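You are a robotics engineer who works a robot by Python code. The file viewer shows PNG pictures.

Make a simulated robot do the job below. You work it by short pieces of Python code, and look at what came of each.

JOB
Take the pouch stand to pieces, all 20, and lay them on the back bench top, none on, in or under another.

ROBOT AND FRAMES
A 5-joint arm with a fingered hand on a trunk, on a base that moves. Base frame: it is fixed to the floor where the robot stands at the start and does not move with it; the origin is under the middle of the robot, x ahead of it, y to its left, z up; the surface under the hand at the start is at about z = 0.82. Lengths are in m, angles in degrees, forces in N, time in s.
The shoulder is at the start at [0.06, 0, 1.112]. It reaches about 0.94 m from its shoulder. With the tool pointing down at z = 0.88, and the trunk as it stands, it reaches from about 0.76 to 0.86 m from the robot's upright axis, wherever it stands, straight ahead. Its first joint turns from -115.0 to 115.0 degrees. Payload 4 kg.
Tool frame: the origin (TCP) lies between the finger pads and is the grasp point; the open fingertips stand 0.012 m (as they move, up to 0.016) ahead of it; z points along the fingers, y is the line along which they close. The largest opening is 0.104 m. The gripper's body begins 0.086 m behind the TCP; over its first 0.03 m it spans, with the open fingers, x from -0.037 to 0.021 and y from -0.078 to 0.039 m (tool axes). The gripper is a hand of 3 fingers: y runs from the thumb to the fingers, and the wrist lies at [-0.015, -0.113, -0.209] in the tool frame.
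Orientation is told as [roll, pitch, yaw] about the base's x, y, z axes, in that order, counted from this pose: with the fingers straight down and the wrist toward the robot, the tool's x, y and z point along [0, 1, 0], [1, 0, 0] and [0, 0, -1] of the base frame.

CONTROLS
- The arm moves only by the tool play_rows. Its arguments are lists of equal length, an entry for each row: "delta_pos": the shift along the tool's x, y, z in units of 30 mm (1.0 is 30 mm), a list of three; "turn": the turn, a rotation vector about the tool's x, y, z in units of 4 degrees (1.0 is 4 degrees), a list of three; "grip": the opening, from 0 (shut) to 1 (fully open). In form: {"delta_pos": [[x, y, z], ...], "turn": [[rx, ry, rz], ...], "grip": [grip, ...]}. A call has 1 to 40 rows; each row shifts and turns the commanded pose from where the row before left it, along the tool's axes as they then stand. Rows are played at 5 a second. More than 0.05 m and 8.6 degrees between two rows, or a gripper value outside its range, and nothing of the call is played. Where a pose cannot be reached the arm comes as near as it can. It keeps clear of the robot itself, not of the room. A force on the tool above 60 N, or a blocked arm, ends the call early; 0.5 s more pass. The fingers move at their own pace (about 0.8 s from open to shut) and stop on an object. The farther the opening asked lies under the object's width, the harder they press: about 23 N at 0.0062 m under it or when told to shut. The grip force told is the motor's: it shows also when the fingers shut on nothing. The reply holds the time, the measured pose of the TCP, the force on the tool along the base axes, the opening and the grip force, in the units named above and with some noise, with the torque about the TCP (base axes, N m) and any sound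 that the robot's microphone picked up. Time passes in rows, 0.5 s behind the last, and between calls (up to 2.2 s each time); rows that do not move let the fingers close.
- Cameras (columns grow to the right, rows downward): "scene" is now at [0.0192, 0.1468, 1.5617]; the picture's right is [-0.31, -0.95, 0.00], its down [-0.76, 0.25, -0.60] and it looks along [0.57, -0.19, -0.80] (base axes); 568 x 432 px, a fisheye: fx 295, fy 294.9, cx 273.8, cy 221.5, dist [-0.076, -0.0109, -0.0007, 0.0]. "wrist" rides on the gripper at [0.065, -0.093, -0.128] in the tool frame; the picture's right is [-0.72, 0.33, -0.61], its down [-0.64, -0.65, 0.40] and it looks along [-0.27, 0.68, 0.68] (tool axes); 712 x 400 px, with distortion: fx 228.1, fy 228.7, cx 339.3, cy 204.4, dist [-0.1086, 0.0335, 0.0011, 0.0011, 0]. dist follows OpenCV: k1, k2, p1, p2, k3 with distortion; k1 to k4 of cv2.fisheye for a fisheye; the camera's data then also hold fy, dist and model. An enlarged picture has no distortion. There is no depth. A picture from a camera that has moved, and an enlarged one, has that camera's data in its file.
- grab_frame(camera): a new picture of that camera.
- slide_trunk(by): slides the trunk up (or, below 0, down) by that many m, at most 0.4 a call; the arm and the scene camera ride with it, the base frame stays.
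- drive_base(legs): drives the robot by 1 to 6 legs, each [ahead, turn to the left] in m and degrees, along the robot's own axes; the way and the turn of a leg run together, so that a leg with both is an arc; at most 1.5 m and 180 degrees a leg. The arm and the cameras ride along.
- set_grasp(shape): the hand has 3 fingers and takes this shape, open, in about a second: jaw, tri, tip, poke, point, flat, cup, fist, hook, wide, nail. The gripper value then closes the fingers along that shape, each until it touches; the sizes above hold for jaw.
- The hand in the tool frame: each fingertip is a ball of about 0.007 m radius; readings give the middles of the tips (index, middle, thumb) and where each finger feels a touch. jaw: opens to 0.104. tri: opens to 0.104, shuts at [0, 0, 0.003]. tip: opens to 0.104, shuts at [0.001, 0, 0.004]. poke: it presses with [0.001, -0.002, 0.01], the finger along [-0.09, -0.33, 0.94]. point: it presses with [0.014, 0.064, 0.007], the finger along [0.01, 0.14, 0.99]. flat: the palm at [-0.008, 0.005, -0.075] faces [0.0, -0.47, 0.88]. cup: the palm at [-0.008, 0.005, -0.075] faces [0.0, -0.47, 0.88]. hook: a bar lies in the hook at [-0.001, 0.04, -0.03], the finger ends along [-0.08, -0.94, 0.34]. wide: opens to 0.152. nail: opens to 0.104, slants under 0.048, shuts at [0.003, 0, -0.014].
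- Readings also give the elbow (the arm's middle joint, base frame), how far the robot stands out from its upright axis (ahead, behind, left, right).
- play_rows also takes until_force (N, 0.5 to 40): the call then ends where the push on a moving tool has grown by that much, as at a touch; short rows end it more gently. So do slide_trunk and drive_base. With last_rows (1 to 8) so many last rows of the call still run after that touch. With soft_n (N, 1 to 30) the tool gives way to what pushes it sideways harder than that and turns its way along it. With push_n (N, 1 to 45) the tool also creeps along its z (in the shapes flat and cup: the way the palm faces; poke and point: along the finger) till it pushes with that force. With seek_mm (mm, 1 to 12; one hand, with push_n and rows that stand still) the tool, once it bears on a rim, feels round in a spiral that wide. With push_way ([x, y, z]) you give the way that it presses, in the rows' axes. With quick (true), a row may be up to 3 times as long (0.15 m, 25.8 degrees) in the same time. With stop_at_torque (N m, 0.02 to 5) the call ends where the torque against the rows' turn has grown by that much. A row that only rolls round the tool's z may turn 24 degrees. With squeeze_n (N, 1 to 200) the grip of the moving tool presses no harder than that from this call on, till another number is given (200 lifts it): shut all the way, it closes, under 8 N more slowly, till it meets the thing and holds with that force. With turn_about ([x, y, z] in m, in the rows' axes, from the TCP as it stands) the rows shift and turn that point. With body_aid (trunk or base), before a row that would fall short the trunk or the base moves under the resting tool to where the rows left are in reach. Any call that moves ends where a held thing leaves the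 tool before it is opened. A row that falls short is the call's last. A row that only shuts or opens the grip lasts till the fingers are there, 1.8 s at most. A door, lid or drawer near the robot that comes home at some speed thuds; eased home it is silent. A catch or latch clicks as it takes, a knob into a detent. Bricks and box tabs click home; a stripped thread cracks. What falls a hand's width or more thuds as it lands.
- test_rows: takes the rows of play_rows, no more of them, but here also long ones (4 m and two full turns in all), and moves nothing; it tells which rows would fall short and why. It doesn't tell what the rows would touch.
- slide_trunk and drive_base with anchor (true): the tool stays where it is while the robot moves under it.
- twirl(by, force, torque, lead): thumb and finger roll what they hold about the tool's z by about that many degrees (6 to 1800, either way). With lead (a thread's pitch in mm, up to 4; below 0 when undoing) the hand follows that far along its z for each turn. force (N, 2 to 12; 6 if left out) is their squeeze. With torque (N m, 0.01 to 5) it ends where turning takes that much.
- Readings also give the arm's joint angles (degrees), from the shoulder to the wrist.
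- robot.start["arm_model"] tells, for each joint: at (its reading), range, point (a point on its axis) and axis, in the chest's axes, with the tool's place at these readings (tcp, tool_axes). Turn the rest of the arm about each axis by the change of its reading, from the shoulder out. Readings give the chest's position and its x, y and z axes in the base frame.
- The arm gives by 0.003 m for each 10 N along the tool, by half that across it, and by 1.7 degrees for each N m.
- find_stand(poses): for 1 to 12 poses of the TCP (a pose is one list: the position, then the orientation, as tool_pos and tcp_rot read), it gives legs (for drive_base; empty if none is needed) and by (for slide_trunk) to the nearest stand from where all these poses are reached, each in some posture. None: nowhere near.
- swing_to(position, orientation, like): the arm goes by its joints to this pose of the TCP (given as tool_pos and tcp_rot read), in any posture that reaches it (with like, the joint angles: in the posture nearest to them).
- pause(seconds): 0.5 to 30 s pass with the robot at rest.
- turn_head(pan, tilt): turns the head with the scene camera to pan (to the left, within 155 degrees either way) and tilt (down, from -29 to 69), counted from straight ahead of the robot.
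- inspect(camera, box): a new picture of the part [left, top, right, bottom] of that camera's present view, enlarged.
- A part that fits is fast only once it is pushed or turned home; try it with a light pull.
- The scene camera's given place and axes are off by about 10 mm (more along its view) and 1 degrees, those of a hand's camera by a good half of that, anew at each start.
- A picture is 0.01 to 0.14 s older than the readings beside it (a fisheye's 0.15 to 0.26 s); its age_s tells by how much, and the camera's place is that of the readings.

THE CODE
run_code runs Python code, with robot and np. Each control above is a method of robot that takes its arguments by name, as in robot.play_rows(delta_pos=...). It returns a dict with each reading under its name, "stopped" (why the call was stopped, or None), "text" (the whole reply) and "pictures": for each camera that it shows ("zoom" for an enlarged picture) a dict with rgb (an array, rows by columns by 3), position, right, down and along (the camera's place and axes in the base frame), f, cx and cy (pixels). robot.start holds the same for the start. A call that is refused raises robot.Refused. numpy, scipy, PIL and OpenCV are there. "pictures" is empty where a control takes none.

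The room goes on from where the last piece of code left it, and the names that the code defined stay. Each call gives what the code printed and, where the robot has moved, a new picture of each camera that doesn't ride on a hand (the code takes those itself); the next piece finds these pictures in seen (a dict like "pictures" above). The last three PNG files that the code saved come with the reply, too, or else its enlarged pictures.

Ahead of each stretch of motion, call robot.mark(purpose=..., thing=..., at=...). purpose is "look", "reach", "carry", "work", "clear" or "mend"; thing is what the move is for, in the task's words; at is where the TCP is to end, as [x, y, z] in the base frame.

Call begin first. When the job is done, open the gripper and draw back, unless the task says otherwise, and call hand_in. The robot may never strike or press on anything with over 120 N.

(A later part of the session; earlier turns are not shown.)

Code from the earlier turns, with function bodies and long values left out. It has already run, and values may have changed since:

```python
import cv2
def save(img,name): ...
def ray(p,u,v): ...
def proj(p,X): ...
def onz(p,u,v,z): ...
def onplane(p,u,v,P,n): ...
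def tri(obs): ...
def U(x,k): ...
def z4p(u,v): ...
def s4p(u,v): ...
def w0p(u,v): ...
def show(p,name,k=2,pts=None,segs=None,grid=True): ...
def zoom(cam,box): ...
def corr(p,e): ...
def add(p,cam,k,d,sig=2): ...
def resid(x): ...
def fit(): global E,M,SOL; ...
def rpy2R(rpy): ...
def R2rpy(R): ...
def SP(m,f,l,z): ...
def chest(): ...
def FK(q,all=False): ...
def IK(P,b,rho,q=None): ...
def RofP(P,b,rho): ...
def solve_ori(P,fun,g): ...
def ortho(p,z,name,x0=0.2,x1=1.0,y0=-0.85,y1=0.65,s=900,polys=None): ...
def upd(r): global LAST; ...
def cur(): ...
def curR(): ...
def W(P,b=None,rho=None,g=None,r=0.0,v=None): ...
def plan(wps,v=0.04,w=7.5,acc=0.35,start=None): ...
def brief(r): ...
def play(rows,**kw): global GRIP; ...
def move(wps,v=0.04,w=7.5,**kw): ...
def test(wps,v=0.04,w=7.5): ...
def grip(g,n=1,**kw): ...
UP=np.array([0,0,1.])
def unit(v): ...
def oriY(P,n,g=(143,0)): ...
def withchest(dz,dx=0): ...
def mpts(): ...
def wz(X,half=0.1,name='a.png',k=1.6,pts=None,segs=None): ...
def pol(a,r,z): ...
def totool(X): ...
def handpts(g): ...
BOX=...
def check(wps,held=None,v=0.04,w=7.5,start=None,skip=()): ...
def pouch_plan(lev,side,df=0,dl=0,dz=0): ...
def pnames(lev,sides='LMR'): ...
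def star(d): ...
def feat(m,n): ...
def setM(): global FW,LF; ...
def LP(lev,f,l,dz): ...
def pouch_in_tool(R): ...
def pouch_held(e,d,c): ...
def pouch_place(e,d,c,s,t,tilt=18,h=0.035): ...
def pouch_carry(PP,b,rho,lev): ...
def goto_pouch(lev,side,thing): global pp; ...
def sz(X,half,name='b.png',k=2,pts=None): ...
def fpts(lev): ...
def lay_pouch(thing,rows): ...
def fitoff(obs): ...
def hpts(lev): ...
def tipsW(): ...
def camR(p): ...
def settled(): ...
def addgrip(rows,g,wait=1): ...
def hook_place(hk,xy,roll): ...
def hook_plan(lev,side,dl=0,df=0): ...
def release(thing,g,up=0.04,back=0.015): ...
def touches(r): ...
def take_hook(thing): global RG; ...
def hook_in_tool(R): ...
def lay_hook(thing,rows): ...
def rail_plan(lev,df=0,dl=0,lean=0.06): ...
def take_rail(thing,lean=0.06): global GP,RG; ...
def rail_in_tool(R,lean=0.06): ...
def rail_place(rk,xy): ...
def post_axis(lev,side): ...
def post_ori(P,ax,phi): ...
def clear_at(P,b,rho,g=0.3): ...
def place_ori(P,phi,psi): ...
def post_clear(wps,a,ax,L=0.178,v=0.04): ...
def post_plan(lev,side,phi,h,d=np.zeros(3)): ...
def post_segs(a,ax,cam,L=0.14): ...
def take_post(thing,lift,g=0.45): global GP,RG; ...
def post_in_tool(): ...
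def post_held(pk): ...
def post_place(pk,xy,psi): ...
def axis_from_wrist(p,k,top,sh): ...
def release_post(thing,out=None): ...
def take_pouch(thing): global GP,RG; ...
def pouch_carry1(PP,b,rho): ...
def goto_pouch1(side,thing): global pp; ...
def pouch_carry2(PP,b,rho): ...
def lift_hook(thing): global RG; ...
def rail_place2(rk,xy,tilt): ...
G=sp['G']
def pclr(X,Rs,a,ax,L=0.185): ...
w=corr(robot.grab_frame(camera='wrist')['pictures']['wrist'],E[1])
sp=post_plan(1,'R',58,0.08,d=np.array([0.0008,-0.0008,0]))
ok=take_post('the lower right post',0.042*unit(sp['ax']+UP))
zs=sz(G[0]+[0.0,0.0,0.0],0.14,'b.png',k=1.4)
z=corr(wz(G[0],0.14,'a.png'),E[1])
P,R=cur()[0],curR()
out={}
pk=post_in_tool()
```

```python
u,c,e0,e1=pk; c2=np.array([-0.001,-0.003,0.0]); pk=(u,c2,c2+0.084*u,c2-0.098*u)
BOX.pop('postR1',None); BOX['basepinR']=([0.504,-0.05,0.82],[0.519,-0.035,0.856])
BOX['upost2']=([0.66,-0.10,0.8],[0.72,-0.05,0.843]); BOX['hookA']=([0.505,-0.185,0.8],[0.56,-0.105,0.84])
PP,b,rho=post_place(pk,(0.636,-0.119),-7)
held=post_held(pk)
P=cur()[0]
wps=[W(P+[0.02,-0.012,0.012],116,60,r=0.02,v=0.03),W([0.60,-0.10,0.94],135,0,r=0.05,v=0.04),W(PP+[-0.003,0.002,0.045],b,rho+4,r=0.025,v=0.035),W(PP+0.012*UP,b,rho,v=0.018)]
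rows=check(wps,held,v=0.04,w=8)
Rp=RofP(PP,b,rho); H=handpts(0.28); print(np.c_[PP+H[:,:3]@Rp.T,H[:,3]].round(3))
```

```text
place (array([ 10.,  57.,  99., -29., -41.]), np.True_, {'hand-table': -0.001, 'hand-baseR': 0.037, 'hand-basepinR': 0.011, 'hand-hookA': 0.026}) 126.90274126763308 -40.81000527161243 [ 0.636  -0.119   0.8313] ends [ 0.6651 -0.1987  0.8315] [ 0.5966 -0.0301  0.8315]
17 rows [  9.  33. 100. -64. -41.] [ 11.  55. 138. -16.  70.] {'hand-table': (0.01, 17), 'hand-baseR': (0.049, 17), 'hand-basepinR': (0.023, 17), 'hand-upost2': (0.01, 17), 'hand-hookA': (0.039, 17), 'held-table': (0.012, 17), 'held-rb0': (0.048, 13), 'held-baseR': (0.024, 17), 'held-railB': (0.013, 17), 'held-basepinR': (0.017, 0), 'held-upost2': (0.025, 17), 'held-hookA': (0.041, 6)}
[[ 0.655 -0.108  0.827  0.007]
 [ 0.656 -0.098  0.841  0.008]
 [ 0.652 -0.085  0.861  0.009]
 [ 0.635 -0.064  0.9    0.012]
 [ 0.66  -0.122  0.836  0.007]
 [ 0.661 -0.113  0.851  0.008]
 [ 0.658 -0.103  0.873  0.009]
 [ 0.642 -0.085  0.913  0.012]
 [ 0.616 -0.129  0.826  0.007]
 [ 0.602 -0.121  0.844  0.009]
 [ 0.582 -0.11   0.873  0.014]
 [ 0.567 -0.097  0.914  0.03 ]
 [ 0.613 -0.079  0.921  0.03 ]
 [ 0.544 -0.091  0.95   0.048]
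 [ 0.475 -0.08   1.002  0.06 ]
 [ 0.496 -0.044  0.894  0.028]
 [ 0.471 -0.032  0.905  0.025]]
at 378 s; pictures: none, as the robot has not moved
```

```python
PP,b,rho=post_place(pk,(0.636,-0.119),-4)
wps=[W(P+[0.02,-0.012,0.012],116,60,r=0.02,v=0.03),W([0.60,-0.10,0.94],135,0,r=0.05,v=0.04),W(PP+[-0.003,0.002,0.045],b,rho+4,r=0.025,v=0.035),W(PP+0.012*UP,b,rho,v=0.018)]
rows=check(wps,held,v=0.04,w=8)
robot.mark(purpose='carry',thing='the lower right post',at=list(PP))
r=play(rows)
P,R=cur()[0],curR(); ends=np.array([P+R@pk[2],P+R@pk[3]])
z=corr(wz(PP,0.15,'a.png',pts=ends),E[1]); zs=sz(PP,0.15,'b.png',k=1.3,pts=ends)
```

```text
place (array([  9.,  57.,  98., -25., -43.]), np.True_, {'hand-table': -0.002, 'hand-basepinR': 0.016, 'hand-hookA': 0.029}) 129.43719498858368 -42.85262050424434 [ 0.636  -0.119   0.8312] ends [ 0.6671 -0.198   0.8315] [ 0.5945 -0.0311  0.8315]
18 rows [  9.  33.  99. -64. -43.] [ 11.  55. 138. -15.  70.] {'hand-table': (0.01, 18), 'hand-basepinR': (0.028, 18), 'hand-upost2': (0.009, 18), 'hand-hookA': (0.042, 18), 'held-table': (0.012, 18), 'held-rb0': (0.048, 14), 'held-baseR': (0.022, 18), 'held-railB': (0.014, 18), 'held-basepinR': (0.017, 0), 'held-upost2': (0.025, 18), 'held-hookA': (0.041, 6)}
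t 382.3 P [0.6351, -0.1184, 0.8432] b,rho [129.5 -43. ] F [0.5, -0.3, -0.8] T [0.01, 0.02, -0.01] w 0.0114 gf 9.8 tips [[0.0061, 0.0096, 0.0044], [-0.011, 0.0118, 0.0045], [0.0005, -0.0178, 0.0021]] stop None ['touch: [[0.0052, 0.0056, 0.0003], [-0.013, 0.0069, 0.0034], [-0.0014, -0.0144, 0.0001]]', "joints allow a turn about the tool's z of: [0.0, 0.0]"]
at 382 s; pictures: scene, a.png, b.png
```

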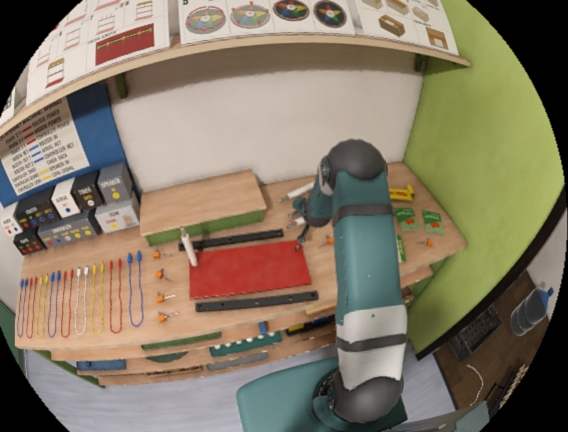

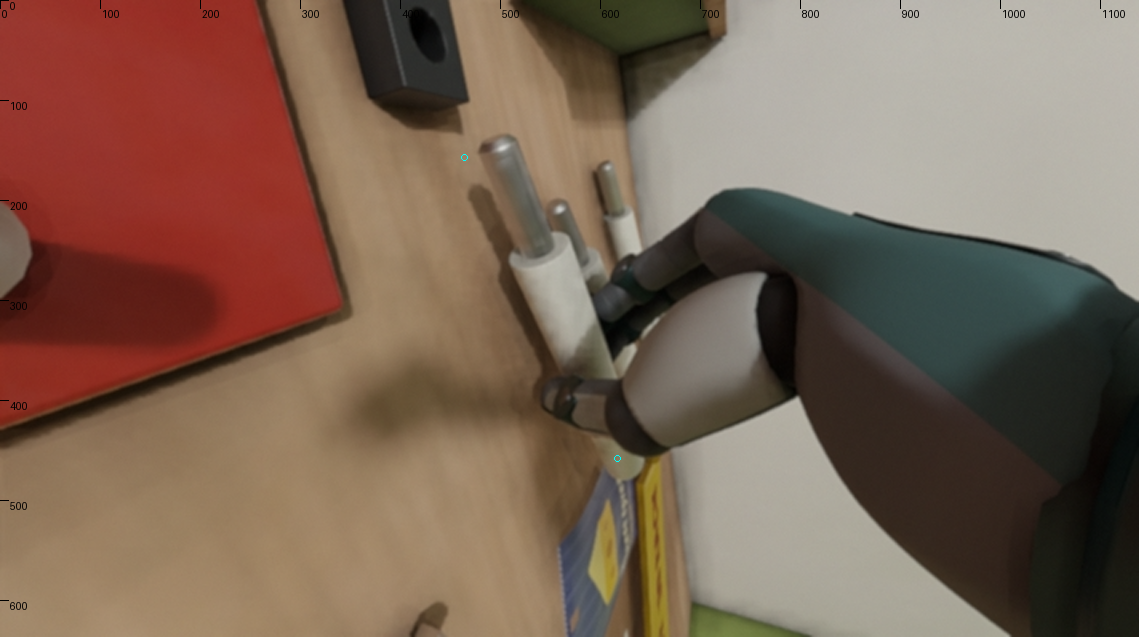

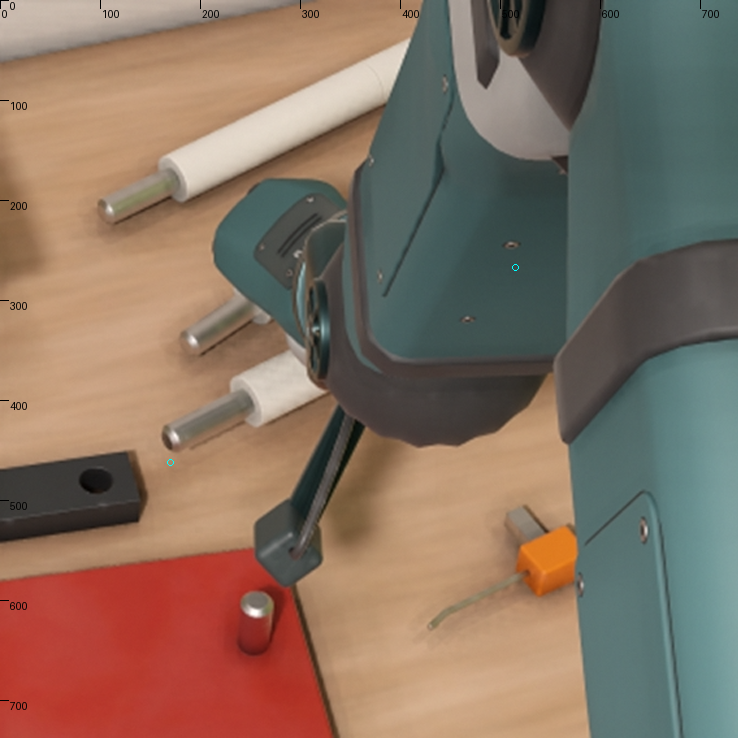

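```python
print(tri([(z,U(497,1.6),U(143,1.6)),(zs,U(172,1.3),U(438,1.3))]), tri([(z,U(539,1.6),U(250,1.6)),(zs,U(246,1.3),U(402,1.3))]))
r=move([W(PP+[0.001,0,-0.001],b,rho)],v=0.004,until_force=2)
z=corr(wz(PP,0.1,'a.png'),E[1])
```

```text
(array([ 0.594 , -0.0299,  0.8555]), [0.0015941438522960826, 0.0015941438522961405]) (array([ 0.6107, -0.0636,  0.8514]), [0.0016796752686191402, 0.001679675268619285])
t 383.9 P [0.6357, -0.1178, 0.8358] b,rho [129.4 -42.9] F [0.5, 0.2, 1.4] T [0.01, -0.03, 0.0] w 0.0114 gf 10.0 tips [[0.0059, 0.0078, 0.0043], [-0.011, 0.0118, 0.0045], [0.0005, -0.0178, 0.0021]] stop stopped in row 5: the force on the tool changed by as much as was asked; the commanded pose now lies on the row's line, as far along as the tool got ['touch: [[0.0063, 0.0058, 0.0034], [-0.0122, 0.0065, 0.0035], [-0.0009, -0.0137, 0.0012]]', "joints allow a turn about the tool's z of: [0.0, 0.0]", "stopped in row 5: the force on the tool changed by as much as was asked; the commanded pose now lies on the row's line, as far along as the tool got"]
at 384 s; pictures: scene, a.png
```

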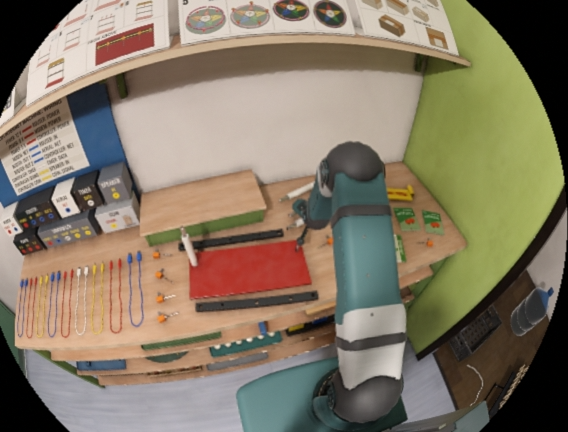

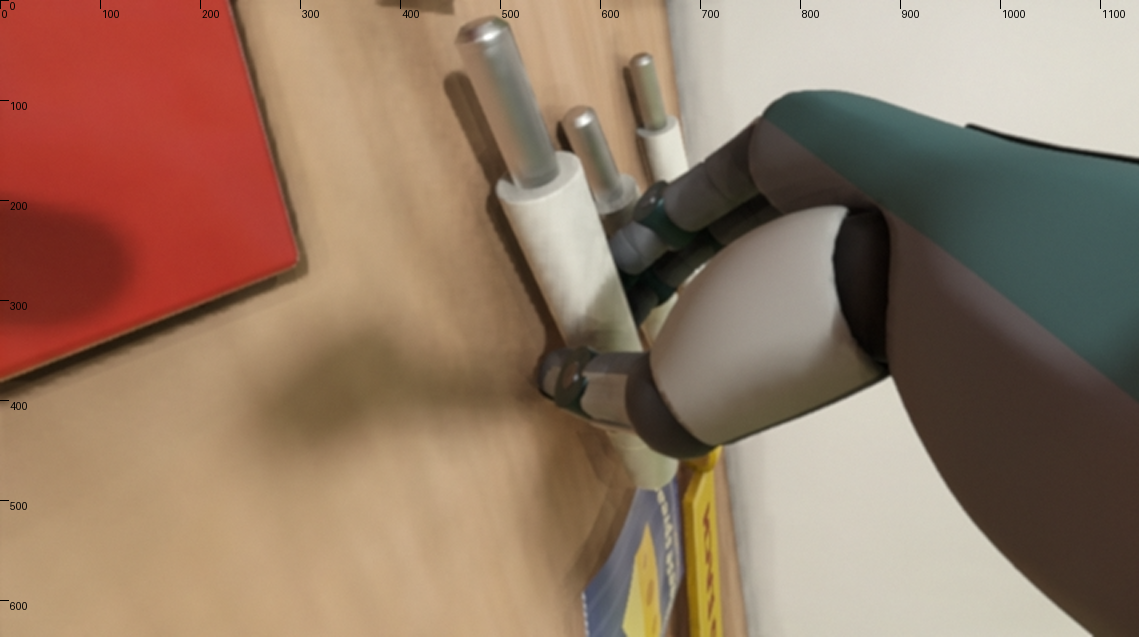

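```python
P=cur()[0]
r=move([W(P-0.0025*UP)],v=0.002,until_force=3)
r=release_post('the lower right post')
z=corr(wz(PP,0.13,'a.png'),E[1])
```

```text
t 385.3 P [0.6358, -0.1176, 0.8357] b,rho [129.4 -42.9] F [-0.3, 0.0, 0.6] T [-0.02, -0.05, -0.01] w 0.0114 gf 10.1 tips [[0.0059, 0.0078, 0.0043], [-0.011, 0.0118, 0.0045], [0.0005, -0.0178, 0.0021]] stop stopped in row 4: the force on the tool changed by as much as was asked; the commanded pose now lies on the row's line, as far along as the tool got ['touch: [[0.006, 0.0066, 0.0031], [-0.0118, 0.0064, 0.0026], [-0.0007, -0.0143, 0.0009]]', "joints allow a turn about the tool's z of: [0.0, 0.0]", "stopped in row 4: the force on the tool changed by as much as was asked; the commanded pose now lies on the row's line, as far along as the tool got"]
t 388.3 P [0.6345, -0.1131, 0.8887] b,rho [129.4 -42.7] F [0.2, -0.6, -0.4] T [0.03, 0.0, -0.04] w 0.0294 gf 0.0 tips [[0.0057, 0.0227, 0.004], [-0.0104, 0.0207, 0.0033], [0.0008, -0.0232, 0.0031]] stop None ["joints allow a turn about the tool's z of: [0.0, 0.0]"]
at 388 s; pictures: scene, a.png
```

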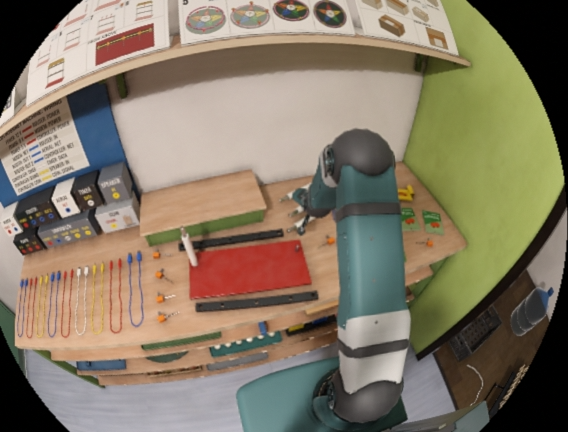

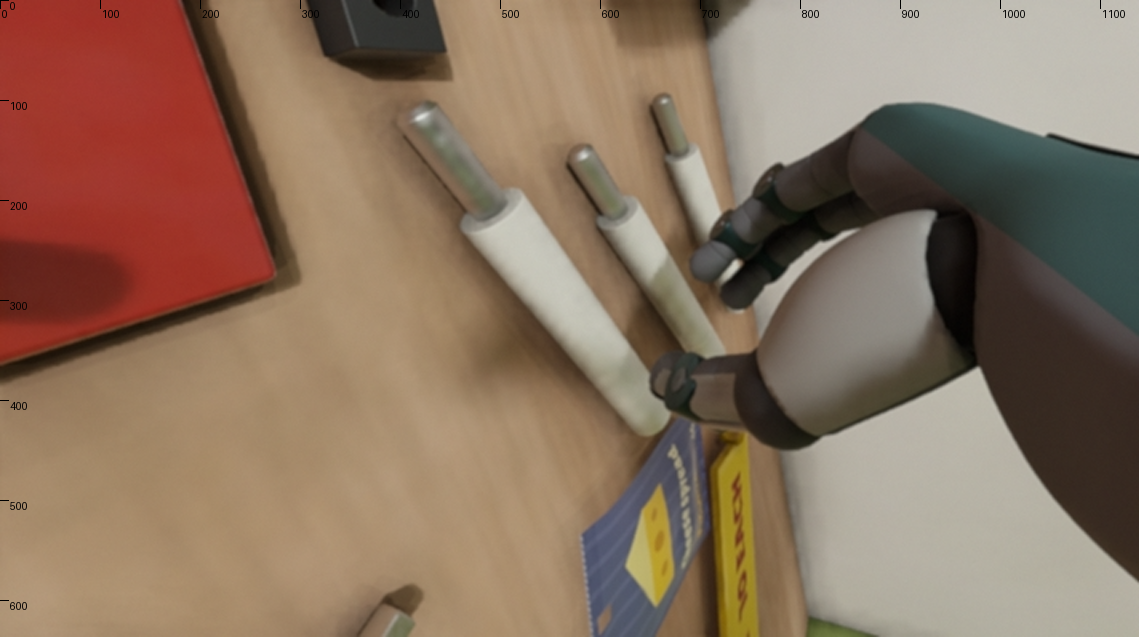

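```python
BOX['upost3']=([0.59,-0.2,0.8],[0.675,-0.03,0.843]); BOX['railF']=([0.33,-0.068,0.8],[0.39,0.30,0.834])
for phi in (76,80,84):
  for psi in (-4,3):
    sp=post_plan(1,'L',phi,0.08); RG=sp['R']; pk=post_in_tool(); u=pk[0]; pk=(u,c2,c2+0.084*u,c2-0.098*u); print(phi,psi,sp['G'][1:])
    post_place(pk,(0.402,-0.168),psi)
print(sp['a'],sp['ax'],sp['R'].round(3))
```

```text
76 -4 (np.float64(99.95775767444474), np.float64(80.59236876780095))
place (array([ 23.,  42., 136., -41., -21.]), np.True_, {'hand-table': -0.0}) 136.97654802723252 -20.71112994633172 [ 0.402  -0.168   0.8315] ends [ 0.3895 -0.2521  0.8315] [ 0.4099 -0.0712  0.8315]
76 3 (np.float64(99.95775767444474), np.float64(80.59236876780095))
place (array([ 23.,  40., 133., -29., -24.]), np.True_, {'hand-table': -0.003}) 143.64619831229223 -24.048550552174 [ 0.402  -0.168   0.8311] ends [ 0.3937 -0.2526  0.8315] [ 0.4051 -0.071   0.8315]
80 -4 (np.float64(96.78941894019779), np.float64(83.07576485069909))
place (array([ 23.,  42., 135., -40., -15.]), np.True_, {'hand-table': -0.0}) 137.95660853581197 -14.987908740408072 [ 0.402  -0.168   0.8315] ends [ 0.3822 -0.2507  0.8315] [ 0.4183 -0.0723  0.8315]
80 3 (np.float64(96.78941894019779), np.float64(83.07576485069909))
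place (array([ 23.,  40., 132., -27., -17.]), np.True_, {'hand-table': -0.002}) 144.7803974268651 -17.49590602004354 [ 0.402  -0.168   0.8312] ends [ 0.3854 -0.2514  0.8315] [ 0.4147 -0.0718  0.8315]
84 -4 (np.float64(93.60670411252237), np.float64(85.51811784502934))
place (array([ 24.,  42., 135., -38.,  -9.]), np.True_, {'hand-table': -0.0}) 138.62320978773096 -9.073617623641955 [ 0.402  -0.168   0.8316] ends [ 0.3748 -0.2486  0.8315] [ 0.4269 -0.0742  0.8315]
84 3 (np.float64(93.60670411252237), np.float64(85.51811784502934))
place (array([ 24.,  40., 132., -26., -11.]), np.True_, {'hand-table': -0.002}) 145.55776974794077 -10.633000418272752 [ 0.402  -0.168   0.8312] ends [ 0.3767 -0.2492  0.8315] [ 0.4247 -0.0736  0.8315]
[0.5307 0.2887 0.8294] [-0.0251  0.0049  0.9997] [[ 0.024  0.884  0.467]
 [ 0.097 -0.467  0.879]
 [ 0.995  0.024 -0.097]]
at 388 s; pictures: none, as the robot has not moved
```

```python
sp=post_plan(1,'L',80,0.08); G=sp['G']; Rg=sp['R']; A=G[0]-0.042*Rg[:,2]
P=cur()[0]
wps=[W(P+[-0.03,0.025,0.03],130,-30,r=0.04,v=0.04),W([0.51,0.09,0.925],118,35,g=0.4,r=0.06,v=0.045),W(A-0.035*Rg[:,2]+[0,0,0.003],G[1]+1,G[2]-3,g=0.5,r=0.02,v=0.04),W(A,G[1],G[2],g=0.5,v=0.02)]
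rows=check(wps,v=0.045,w=8); rr,X,Q,Rs=plan(wps,0.045,8); print(pclr(X,Rs,sp['a'],sp['ax']).round(3)); print(G,A)
```

```text
18 rows [-22.  37. 102. -87. -43.] [  9.  61. 135. -21.  83.] {'hand-postL1': (0.024, 18), 'hand-baseR': (0.048, 18), 'hand-upost2': (0.034, 0), 'hand-upost3': (0.034, 0), 'hand-railF': (0.043, 18), 'arm-table': (0.049, 18), 'arm-railF': (0.039, 18)}
[0.288 0.282 0.271 0.253 0.235 0.219 0.204 0.193 0.184 0.178 0.174 0.151
 0.129 0.108 0.089 0.073 0.059 0.043 0.033]
(array([0.5287, 0.287 , 0.9107]), np.float64(96.78941894019779), np.float64(83.07576485069909)) [0.5093 0.2504 0.9177]
at 388 s; pictures: none, as the robot has not moved
```

```python
t=robot.test_rows(**rows)['text']; print(t[:200])
if t.startswith('every row'):
    robot.mark(purpose='reach',thing='the lower left post',at=list(G[0]))
    r=play(rows)
    w=corr(robot.grab_frame(camera='wrist')['pictures']['wrist'],E[1])
    show(w,'a.png',k=1.7,segs=post_segs(sp['a'],sp['ax'],np.array(w['position'])))
    zs=sz(G[0],0.16,'b.png',k=1.4); show(zs,'b.png',k=1.4,segs=post_segs(sp['a'],sp['ax'],np.array(zs['position'])))
```

```text
every row is in reach
fingertips at the last pose, as now bent (base frame): [[0.529, 0.243, 0.921], [0.527, 0.241, 0.904], [0.49, 0.264, 0.914]]
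t 392.3 P [0.5098, 0.2514, 0.9168] b,rho [97.3 82.9] F [1.1, 0.3, 0.4] T [0.03, -0.03, -0.01] w 0.0508 gf 0.0 tips [[0.006, 0.0328, 0.0045], [-0.011, 0.0338, 0.0034], [-0.0013, -0.0336, 0.003]] stop None ["joints allow a turn about the tool's z of: [20.0, 0.0]"]
at 392 s; pictures: scene, a.png, b.png
```

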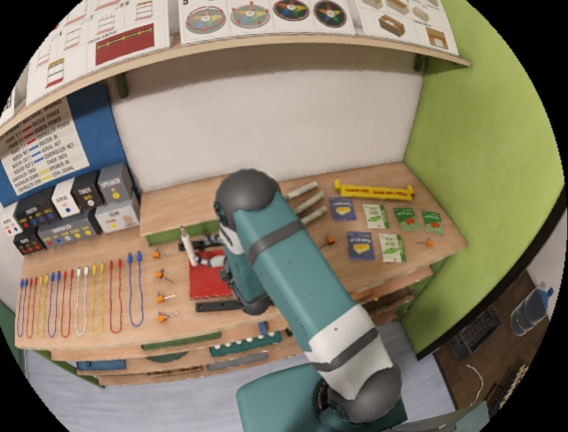

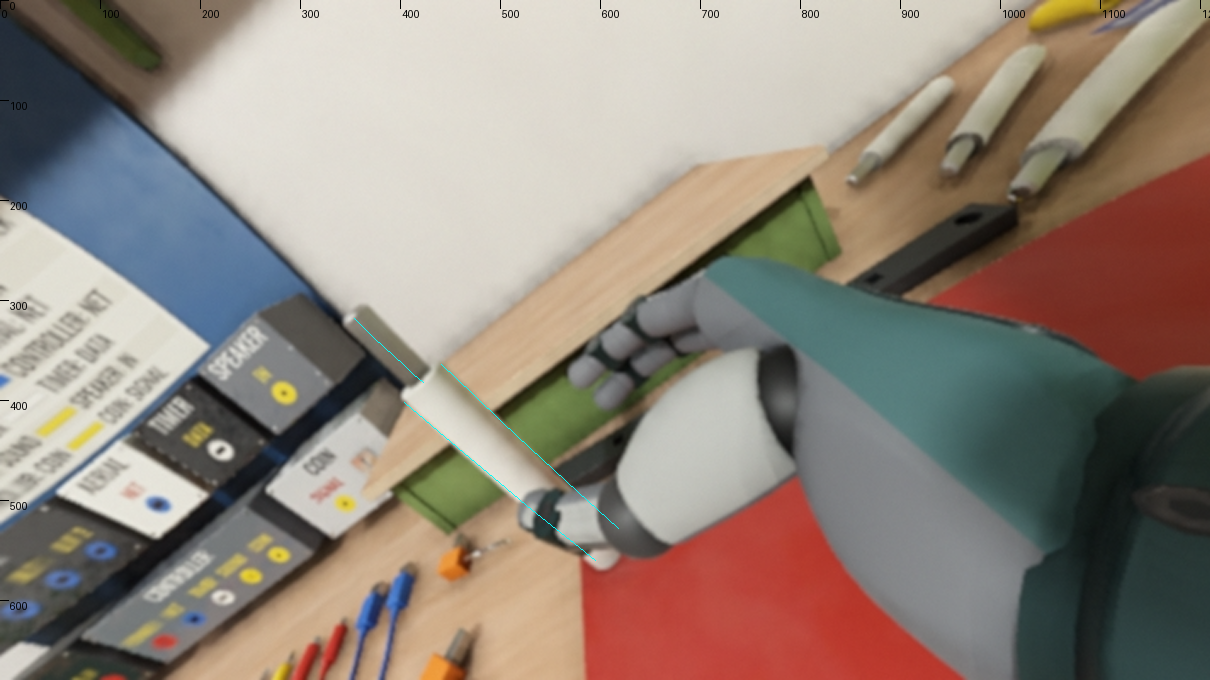

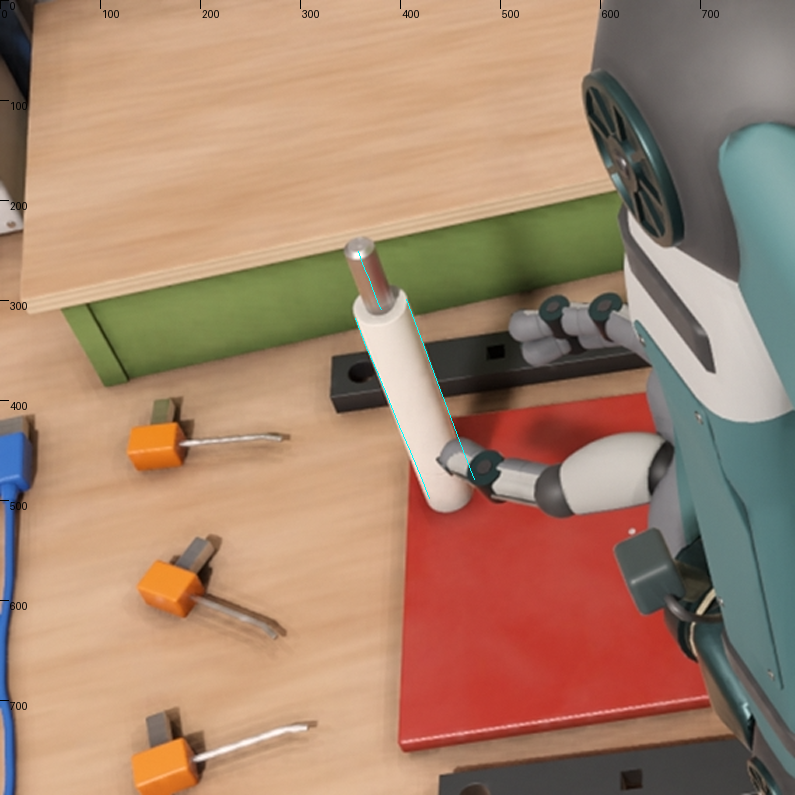

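```python
sp=post_plan(1,'L',80,0.08,d=np.array([-0.0006,-0.0012,0]))
ok=take_post('the lower left post',0.042*unit(sp['ax']+UP)); print(ok)
zs=sz(G[0],0.16,'b.png',k=1.4)
z=corr(wz(cur()[0],0.13,'a.png'),E[1])
```

```text
post clearance [0.031 0.028 0.022 0.015 0.013 0.012]
t 395.5 P [0.5264, 0.2842, 0.9094] b,rho [96.7 82.9] F [0.4, -0.7, -0.4] T [0.0, 0.06, 0.04] w 0.0109 gf 10.4 tips [[0.0072, 0.0091, 0.0047], [-0.0108, 0.0086, 0.0052], [-0.0003, -0.0249, 0.0039]] stop None ['mean force: [-0.13, -0.08, 0.01]', 'touch: [[0.006, 0.0033, 0.0041], [-0.0102, 0.0026, 0.0048], [0.0005, -0.0191, 0.0035]]', "joints allow a turn about the tool's z of: [20.0, 0.0]"]
t 397.9 P [0.5273, 0.2845, 0.952] b,rho [96.7 83. ] F [-0.4, 0.4, -0.9] T [0.01, 0.01, -0.03] w 0.0116 gf 9.4 tips [[0.0057, 0.0087, 0.0047], [-0.012, 0.009, 0.0035], [0.0005, -0.0229, 0.0027]] stop None ['touch: [[0.0062, 0.0042, 0.0026], [-0.0113, 0.0036, 0.0035], [0.0003, -0.0182, 0.0031]]', "joints allow a turn about the tool's z of: [20.0, 0.0]"]
True
at 398 s; pictures: scene, b.png, a.png
```

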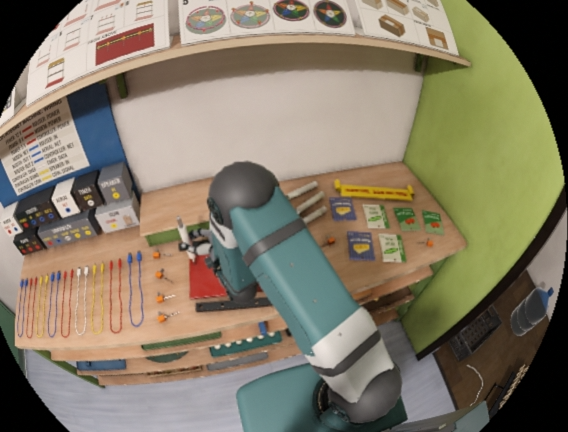

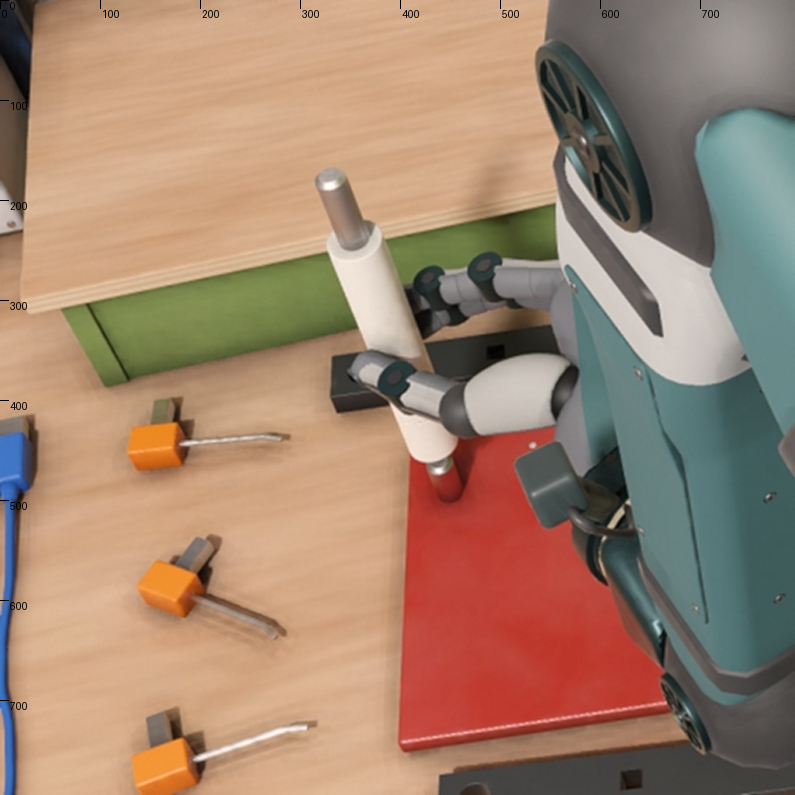

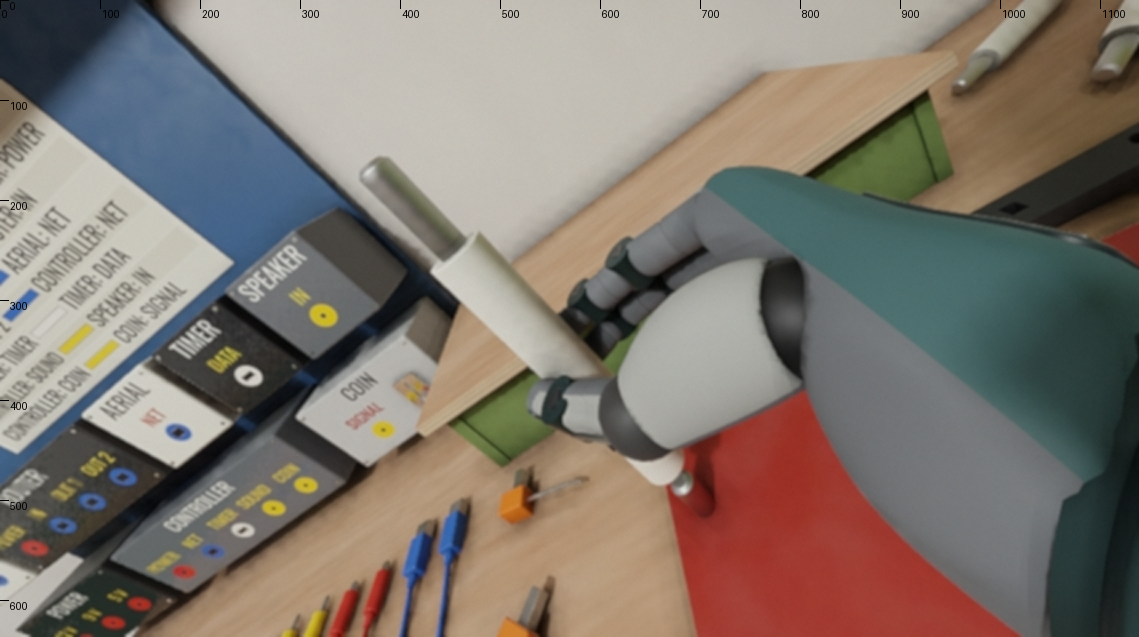

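```python
pk=post_in_tool(); u=pk[0]; c2=np.array([-0.001,-0.007,0.002]); pk=(u,c2,c2+0.084*u,c2-0.098*u)
BOX.pop('postL1',None); BOX['basepinL']=([0.522,0.281,0.82],[0.538,0.296,0.856])
PP,b,rho=post_place(pk,(0.411,-0.174),0)
held=post_held(pk); P=cur()[0]
wps=[W(P+[-0.006,-0.03,0.008],99,80,r=0.02,v=0.03),W([0.50,0.04,0.94],124,35,r=0.08,v=0.045),W(PP+[0.008,0.02,0.055],b,rho+5,r=0.035,v=0.04),W(PP+0.013*UP,b,rho,v=0.018)]
rows=check(wps,held,v=0.045,w=8); print(robot.test_rows(**rows)['text'][:100])
Rp=RofP(PP,b,rho); H=handpts(0.38); print(np.c_[PP+H[:,:3]@Rp.T,H[:,3]].round(3))
```

```text
place (array([ 24.,  41., 132., -31., -16.]), np.True_, {'hand-table': 0.001}) 141.85880365305718 -16.35433145911075 [ 0.411  -0.174   0.8333] ends [ 0.3885 -0.2566  0.8315] [ 0.4218 -0.0777  0.8315]
16 rows [-25.  29. 120. -79. -16.] [ 24.  55. 138. -25.  83.] {'hand-table': (0.014, 16), 'held-table': (0.013, 16), 'held-base': (0.041, 0), 'held-baseR': (0.013, 16), 'held-basepinR': (0.04, 8), 'held-railF': (0.025, 16), 'held-basepinL': (0.015, 0)}
every row is in reach
fingertips at the last pose, as now bent (base frame): [[0.419, -0.17, 0.84], 
[[ 0.438 -0.174  0.828  0.007]
 [ 0.444 -0.171  0.844  0.008]
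 [ 0.447 -0.167  0.867  0.009]
 [ 0.443 -0.156  0.913  0.012]
 [ 0.435 -0.19   0.831  0.007]
 [ 0.441 -0.19   0.847  0.008]
 [ 0.443 -0.188  0.871  0.009]
 [ 0.438 -0.181  0.918  0.012]
 [ 0.384 -0.169  0.83   0.007]
 [ 0.377 -0.164  0.853  0.009]
 [ 0.371 -0.157  0.887  0.014]
 [ 0.369 -0.156  0.933  0.03 ]
 [ 0.418 -0.166  0.933  0.03 ]
 [ 0.354 -0.154  0.974  0.048]
 [ 0.304 -0.132  1.042  0.06 ]
 [ 0.335 -0.072  0.948  0.028]
 [ 0.321 -0.056  0.968  0.025]]
at 398 s; pictures: scene
```

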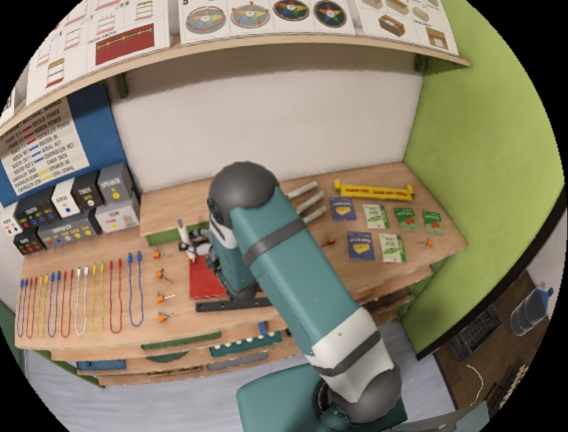

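```python
robot.mark(purpose='carry',thing='the lower left post',at=list(PP))
r=play(rows)
P,R=cur()[0],curR(); ends=np.array([P+R@pk[2],P+R@pk[3]])
z=corr(wz(PP,0.15,'a.png',pts=ends),E[1]); zs=sz(PP,0.15,'b.png',k=1.3,pts=ends)
```

```text
t 401.6 P [0.4127, -0.1755, 0.847] b,rho [142.  -16.3] F [0.9, -0.4, 0.1] T [-0.02, 0.0, 0.03] w 0.0114 gf 10.4 tips [[0.0057, 0.0087, 0.0047], [-0.011, 0.0086, 0.0043], [0.0005, -0.0229, 0.0027]] stop None ['touch: [[0.005, 0.0044, 0.0037], [-0.011, 0.0043, 0.0054], [0.0001, -0.0178, 0.0026]]', "joints allow a turn about the tool's z of: [0.0, 0.0]"]
at 402 s; pictures: scene, a.png, b.png
```

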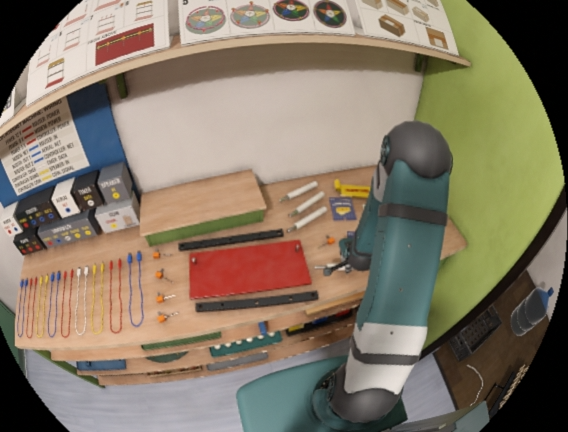

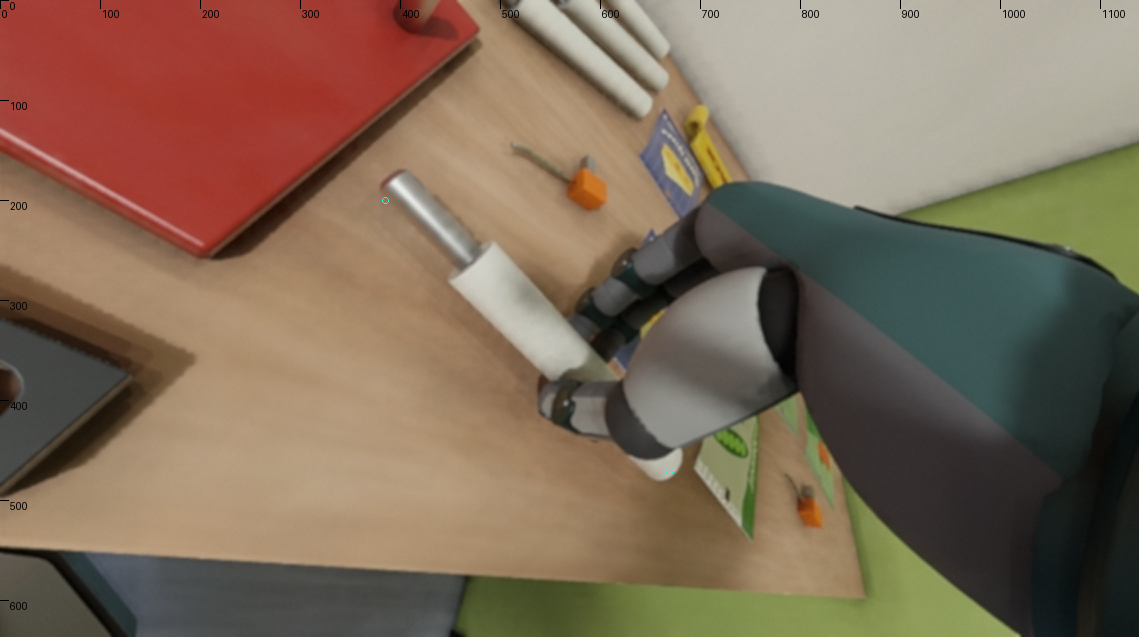

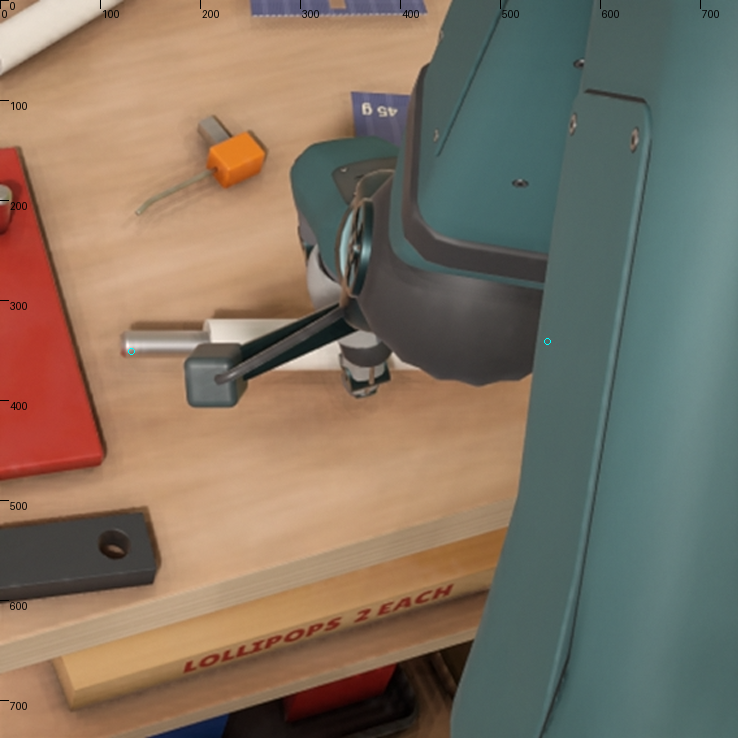

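```python
r=move([W(PP+[0.001,0,-0.002],b,rho)],v=0.004,until_force=2.5)
P=cur()[0]; Qc=P+0.05*UP
robot.mark(purpose='clear',thing='the lower left post',at=list(Qc))
rows=plan([W(P+0.016*UP,v=0.007),W(Qc)],v=0.025)[0]; rows['grip']=[0.37]*len(rows['grip'])
for i in range(3):
    for k,val in (('delta_pos',[0,0,0]),('turn',[0,0,0]),('grip',0.37)): rows[k].insert(0,val)
r=play(rows)
z=corr(wz(PP,0.15,'a.png'),E[1])
```

```text
t 403.5 P [0.4102, -0.1745, 0.8338] b,rho [141.8 -16.2] F [-0.3, 0.4, 1.2] T [0.02, -0.06, 0.0] w 0.0114 gf 9.6 tips [[0.0057, 0.0087, 0.0047], [-0.011, 0.0086, 0.0043], [0.0005, -0.0229, 0.0027]] stop stopped in row 7: the force on the tool changed by as much as was asked; the commanded pose now lies on the row's line, as far along as the tool got ['touch: [[0.0064, 0.0053, 0.005], [-0.0117, 0.0046, 0.0054], [0.0004, -0.0183, 0.0027]]', "joints allow a turn about the tool's z of: [0.0, 0.0]", "stopped in row 7: the force on the tool changed by as much as was asked; the commanded pose now lies on the row's line, as far along as the tool got"]
t 406.5 P [0.411, -0.1717, 0.8834] b,rho [141.5 -16.1] F [0.0, -0.1, 0.8] T [0.05, -0.01, 0.02] w 0.0397 gf 0.1 tips [[0.0061, 0.0267, 0.0039], [-0.0107, 0.0254, 0.0039], [0.0004, -0.0279, 0.0037]] stop None ["joints allow a turn about the tool's z of: [0.0, 0.0]"]
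at 406 s; pictures: scene, a.png
```

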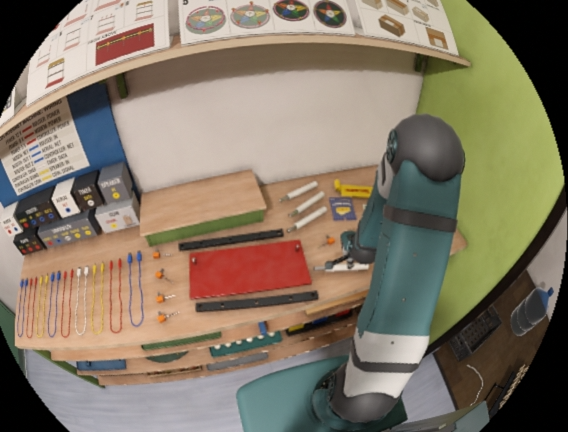

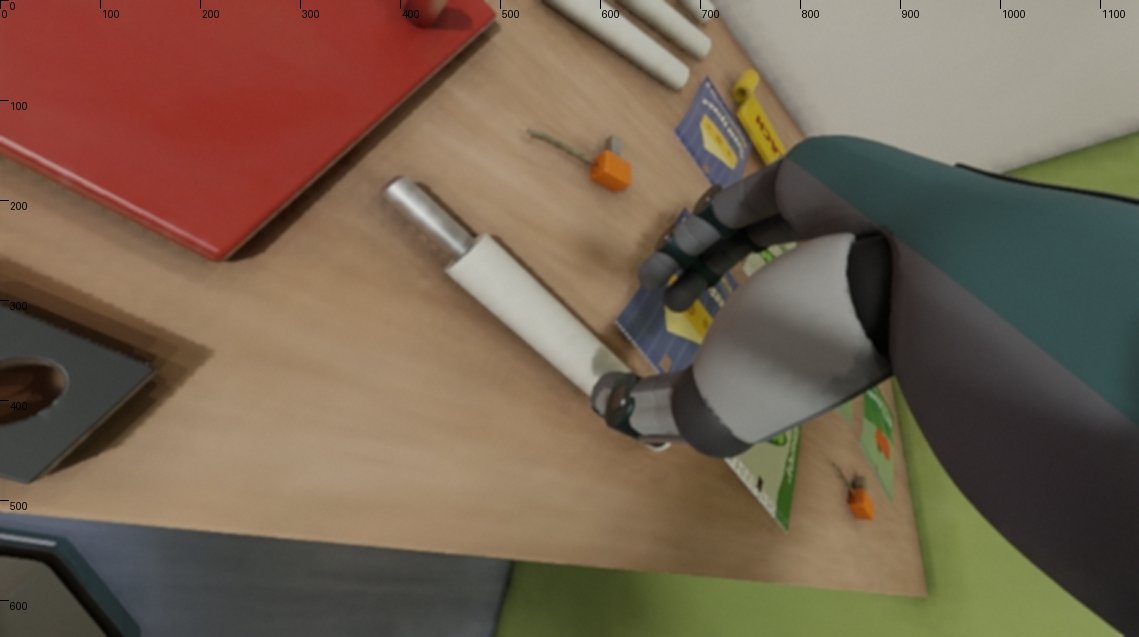

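```python
z2=corr(wz(PP,0.15,'a.png'),E[1]); print('change',np.abs(z2['rgb'].astype(float)-z['rgb']).mean())
P=cur()[0]
wps=[W(P+[-0.005,-0.02,0.08],142,-12,g=0.6,r=0.05,v=0.04),W([0.27,-0.44,1.05],143,0,g=1.0,v=0.045)]
rows=check(wps,v=0.045); t=robot.test_rows(**rows)['text']; print(t[:100])
if t.startswith('every row'):
    robot.mark(purpose='clear',thing='the pouch stand pieces: hand clear',at=[0.27,-0.44,1.05])
    r=play(rows)
za=sz([0.48,0.17,0.825],0.32,'a.png',k=1.7)
zb=sz([0.6,-0.33,0.825],0.36,'b.png',k=1.7)
```

```text
change 7.847550015997591
11 rows [ 23.  12. 119. -25. -16.] [ 60.  32. 135.   9.   0.] {}
every row is in reach
fingertips at the last pose, as now bent (base frame): [[0.289, -0.462, 1.046]
t 409.1 P [0.2722, -0.4432, 1.0497] b,rho [143.3  -0.2] F [1.0, -0.2, -0.1] T [0.03, 0.01, 0.03] w 0.098 gf 0.0 tips [[0.0058, 0.0597, 0.0027], [-0.0106, 0.0591, 0.004], [-0.0004, -0.0589, 0.0013]] stop None ["joints allow a turn about the tool's z of: [0.0, 0.0]"]
at 409 s; pictures: scene, a.png, b.png
```

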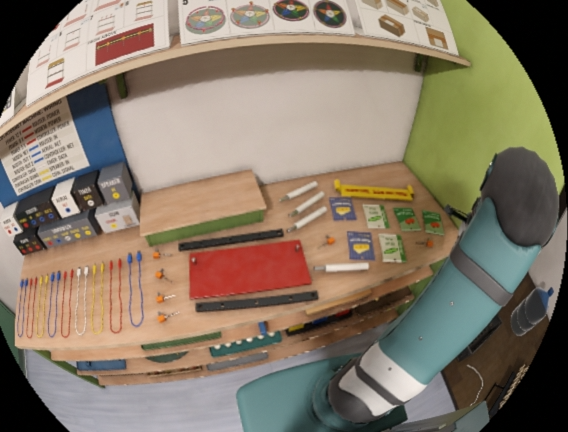

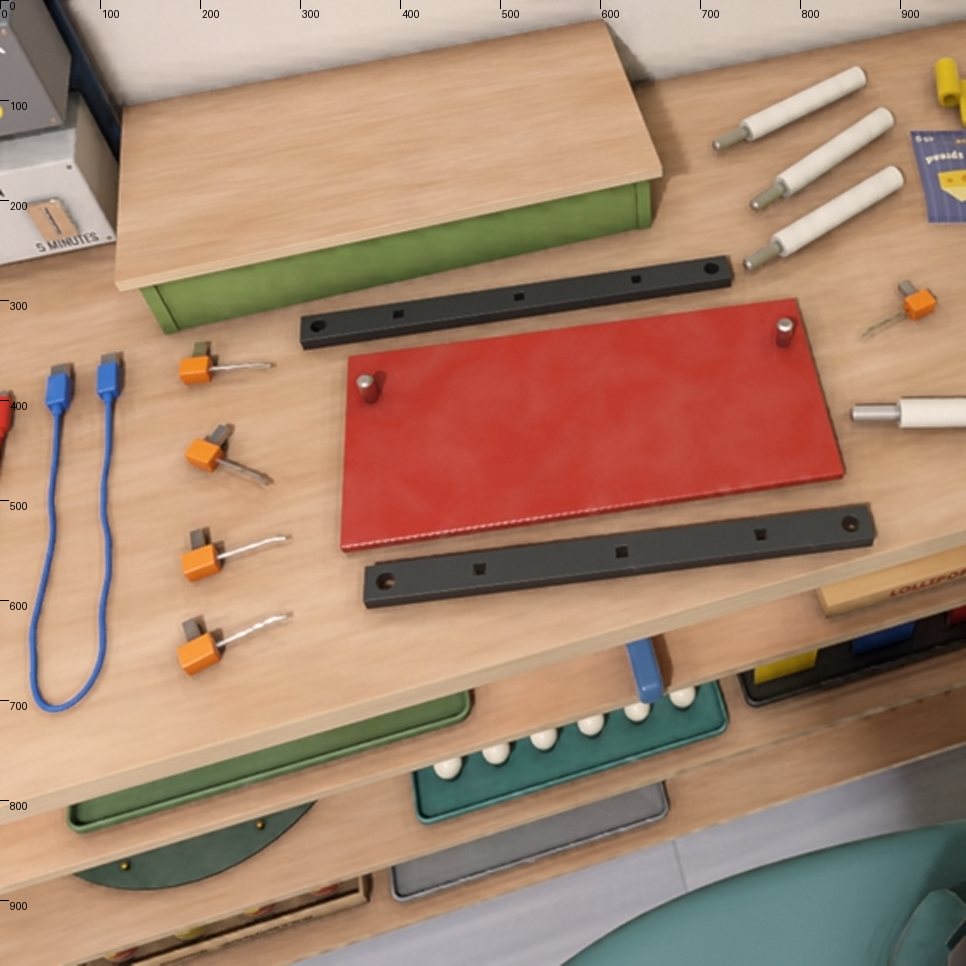

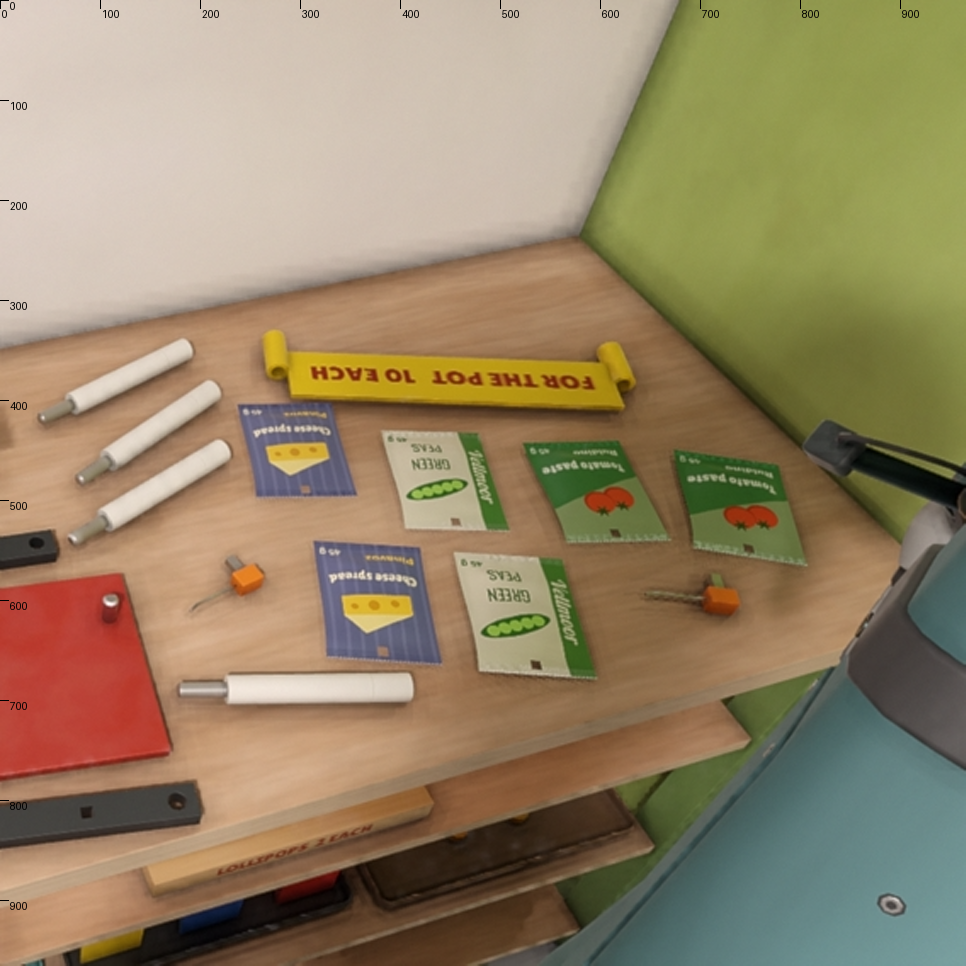

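```python
zc=sz([0.722,-0.30,0.825],0.05,'b.png',k=1.4)
zd=corr(wz([0.722,-0.30,0.825],0.05,'a.png',k=1.4),E[1])
ze=sz([0.6,-0.33,0.825],0.36,'c.png',k=1.7)
print('change',np.abs(cv2.GaussianBlur(ze['rgb'],(5,5),0).astype(float)-cv2.GaussianBlur(zb['rgb'],(5,5),0)).max())
```

```text
Traceback (most recent call last):
  File "code169", line 2, in <module>
    zd=corr(wz([0.722,-0.30,0.825],0.05,'a.png',k=1.4),E[1])
            ~~^^^^^^^^^^^^^^^^^^^^^^^^^^^^^^^^^^^^^^^^
  File "code21", line 10, in wz
    z=zoom('wrist',[max(0,c[0]-h*1.78),max(0,c[1]-h),min(712,c[0]+h*1.78),min(400,c[1]+h)]); show(corr(z,E[1]),name,k=k,pts=pts,segs=segs); return z
  File "code11", line 16, in zoom
    def zoom(cam,box): return robot.inspect(camera=cam,box=[int(b) for b in box])['pictures']['zoom']
                              ~~~~~~~~~~~~~^^^^^^^^^^^^^^^^^^^^^^^^^^^^^^^^^^^^^^
Refused: -4 is not a number from 0 to 712
at 409 s; pictures: b.png
```

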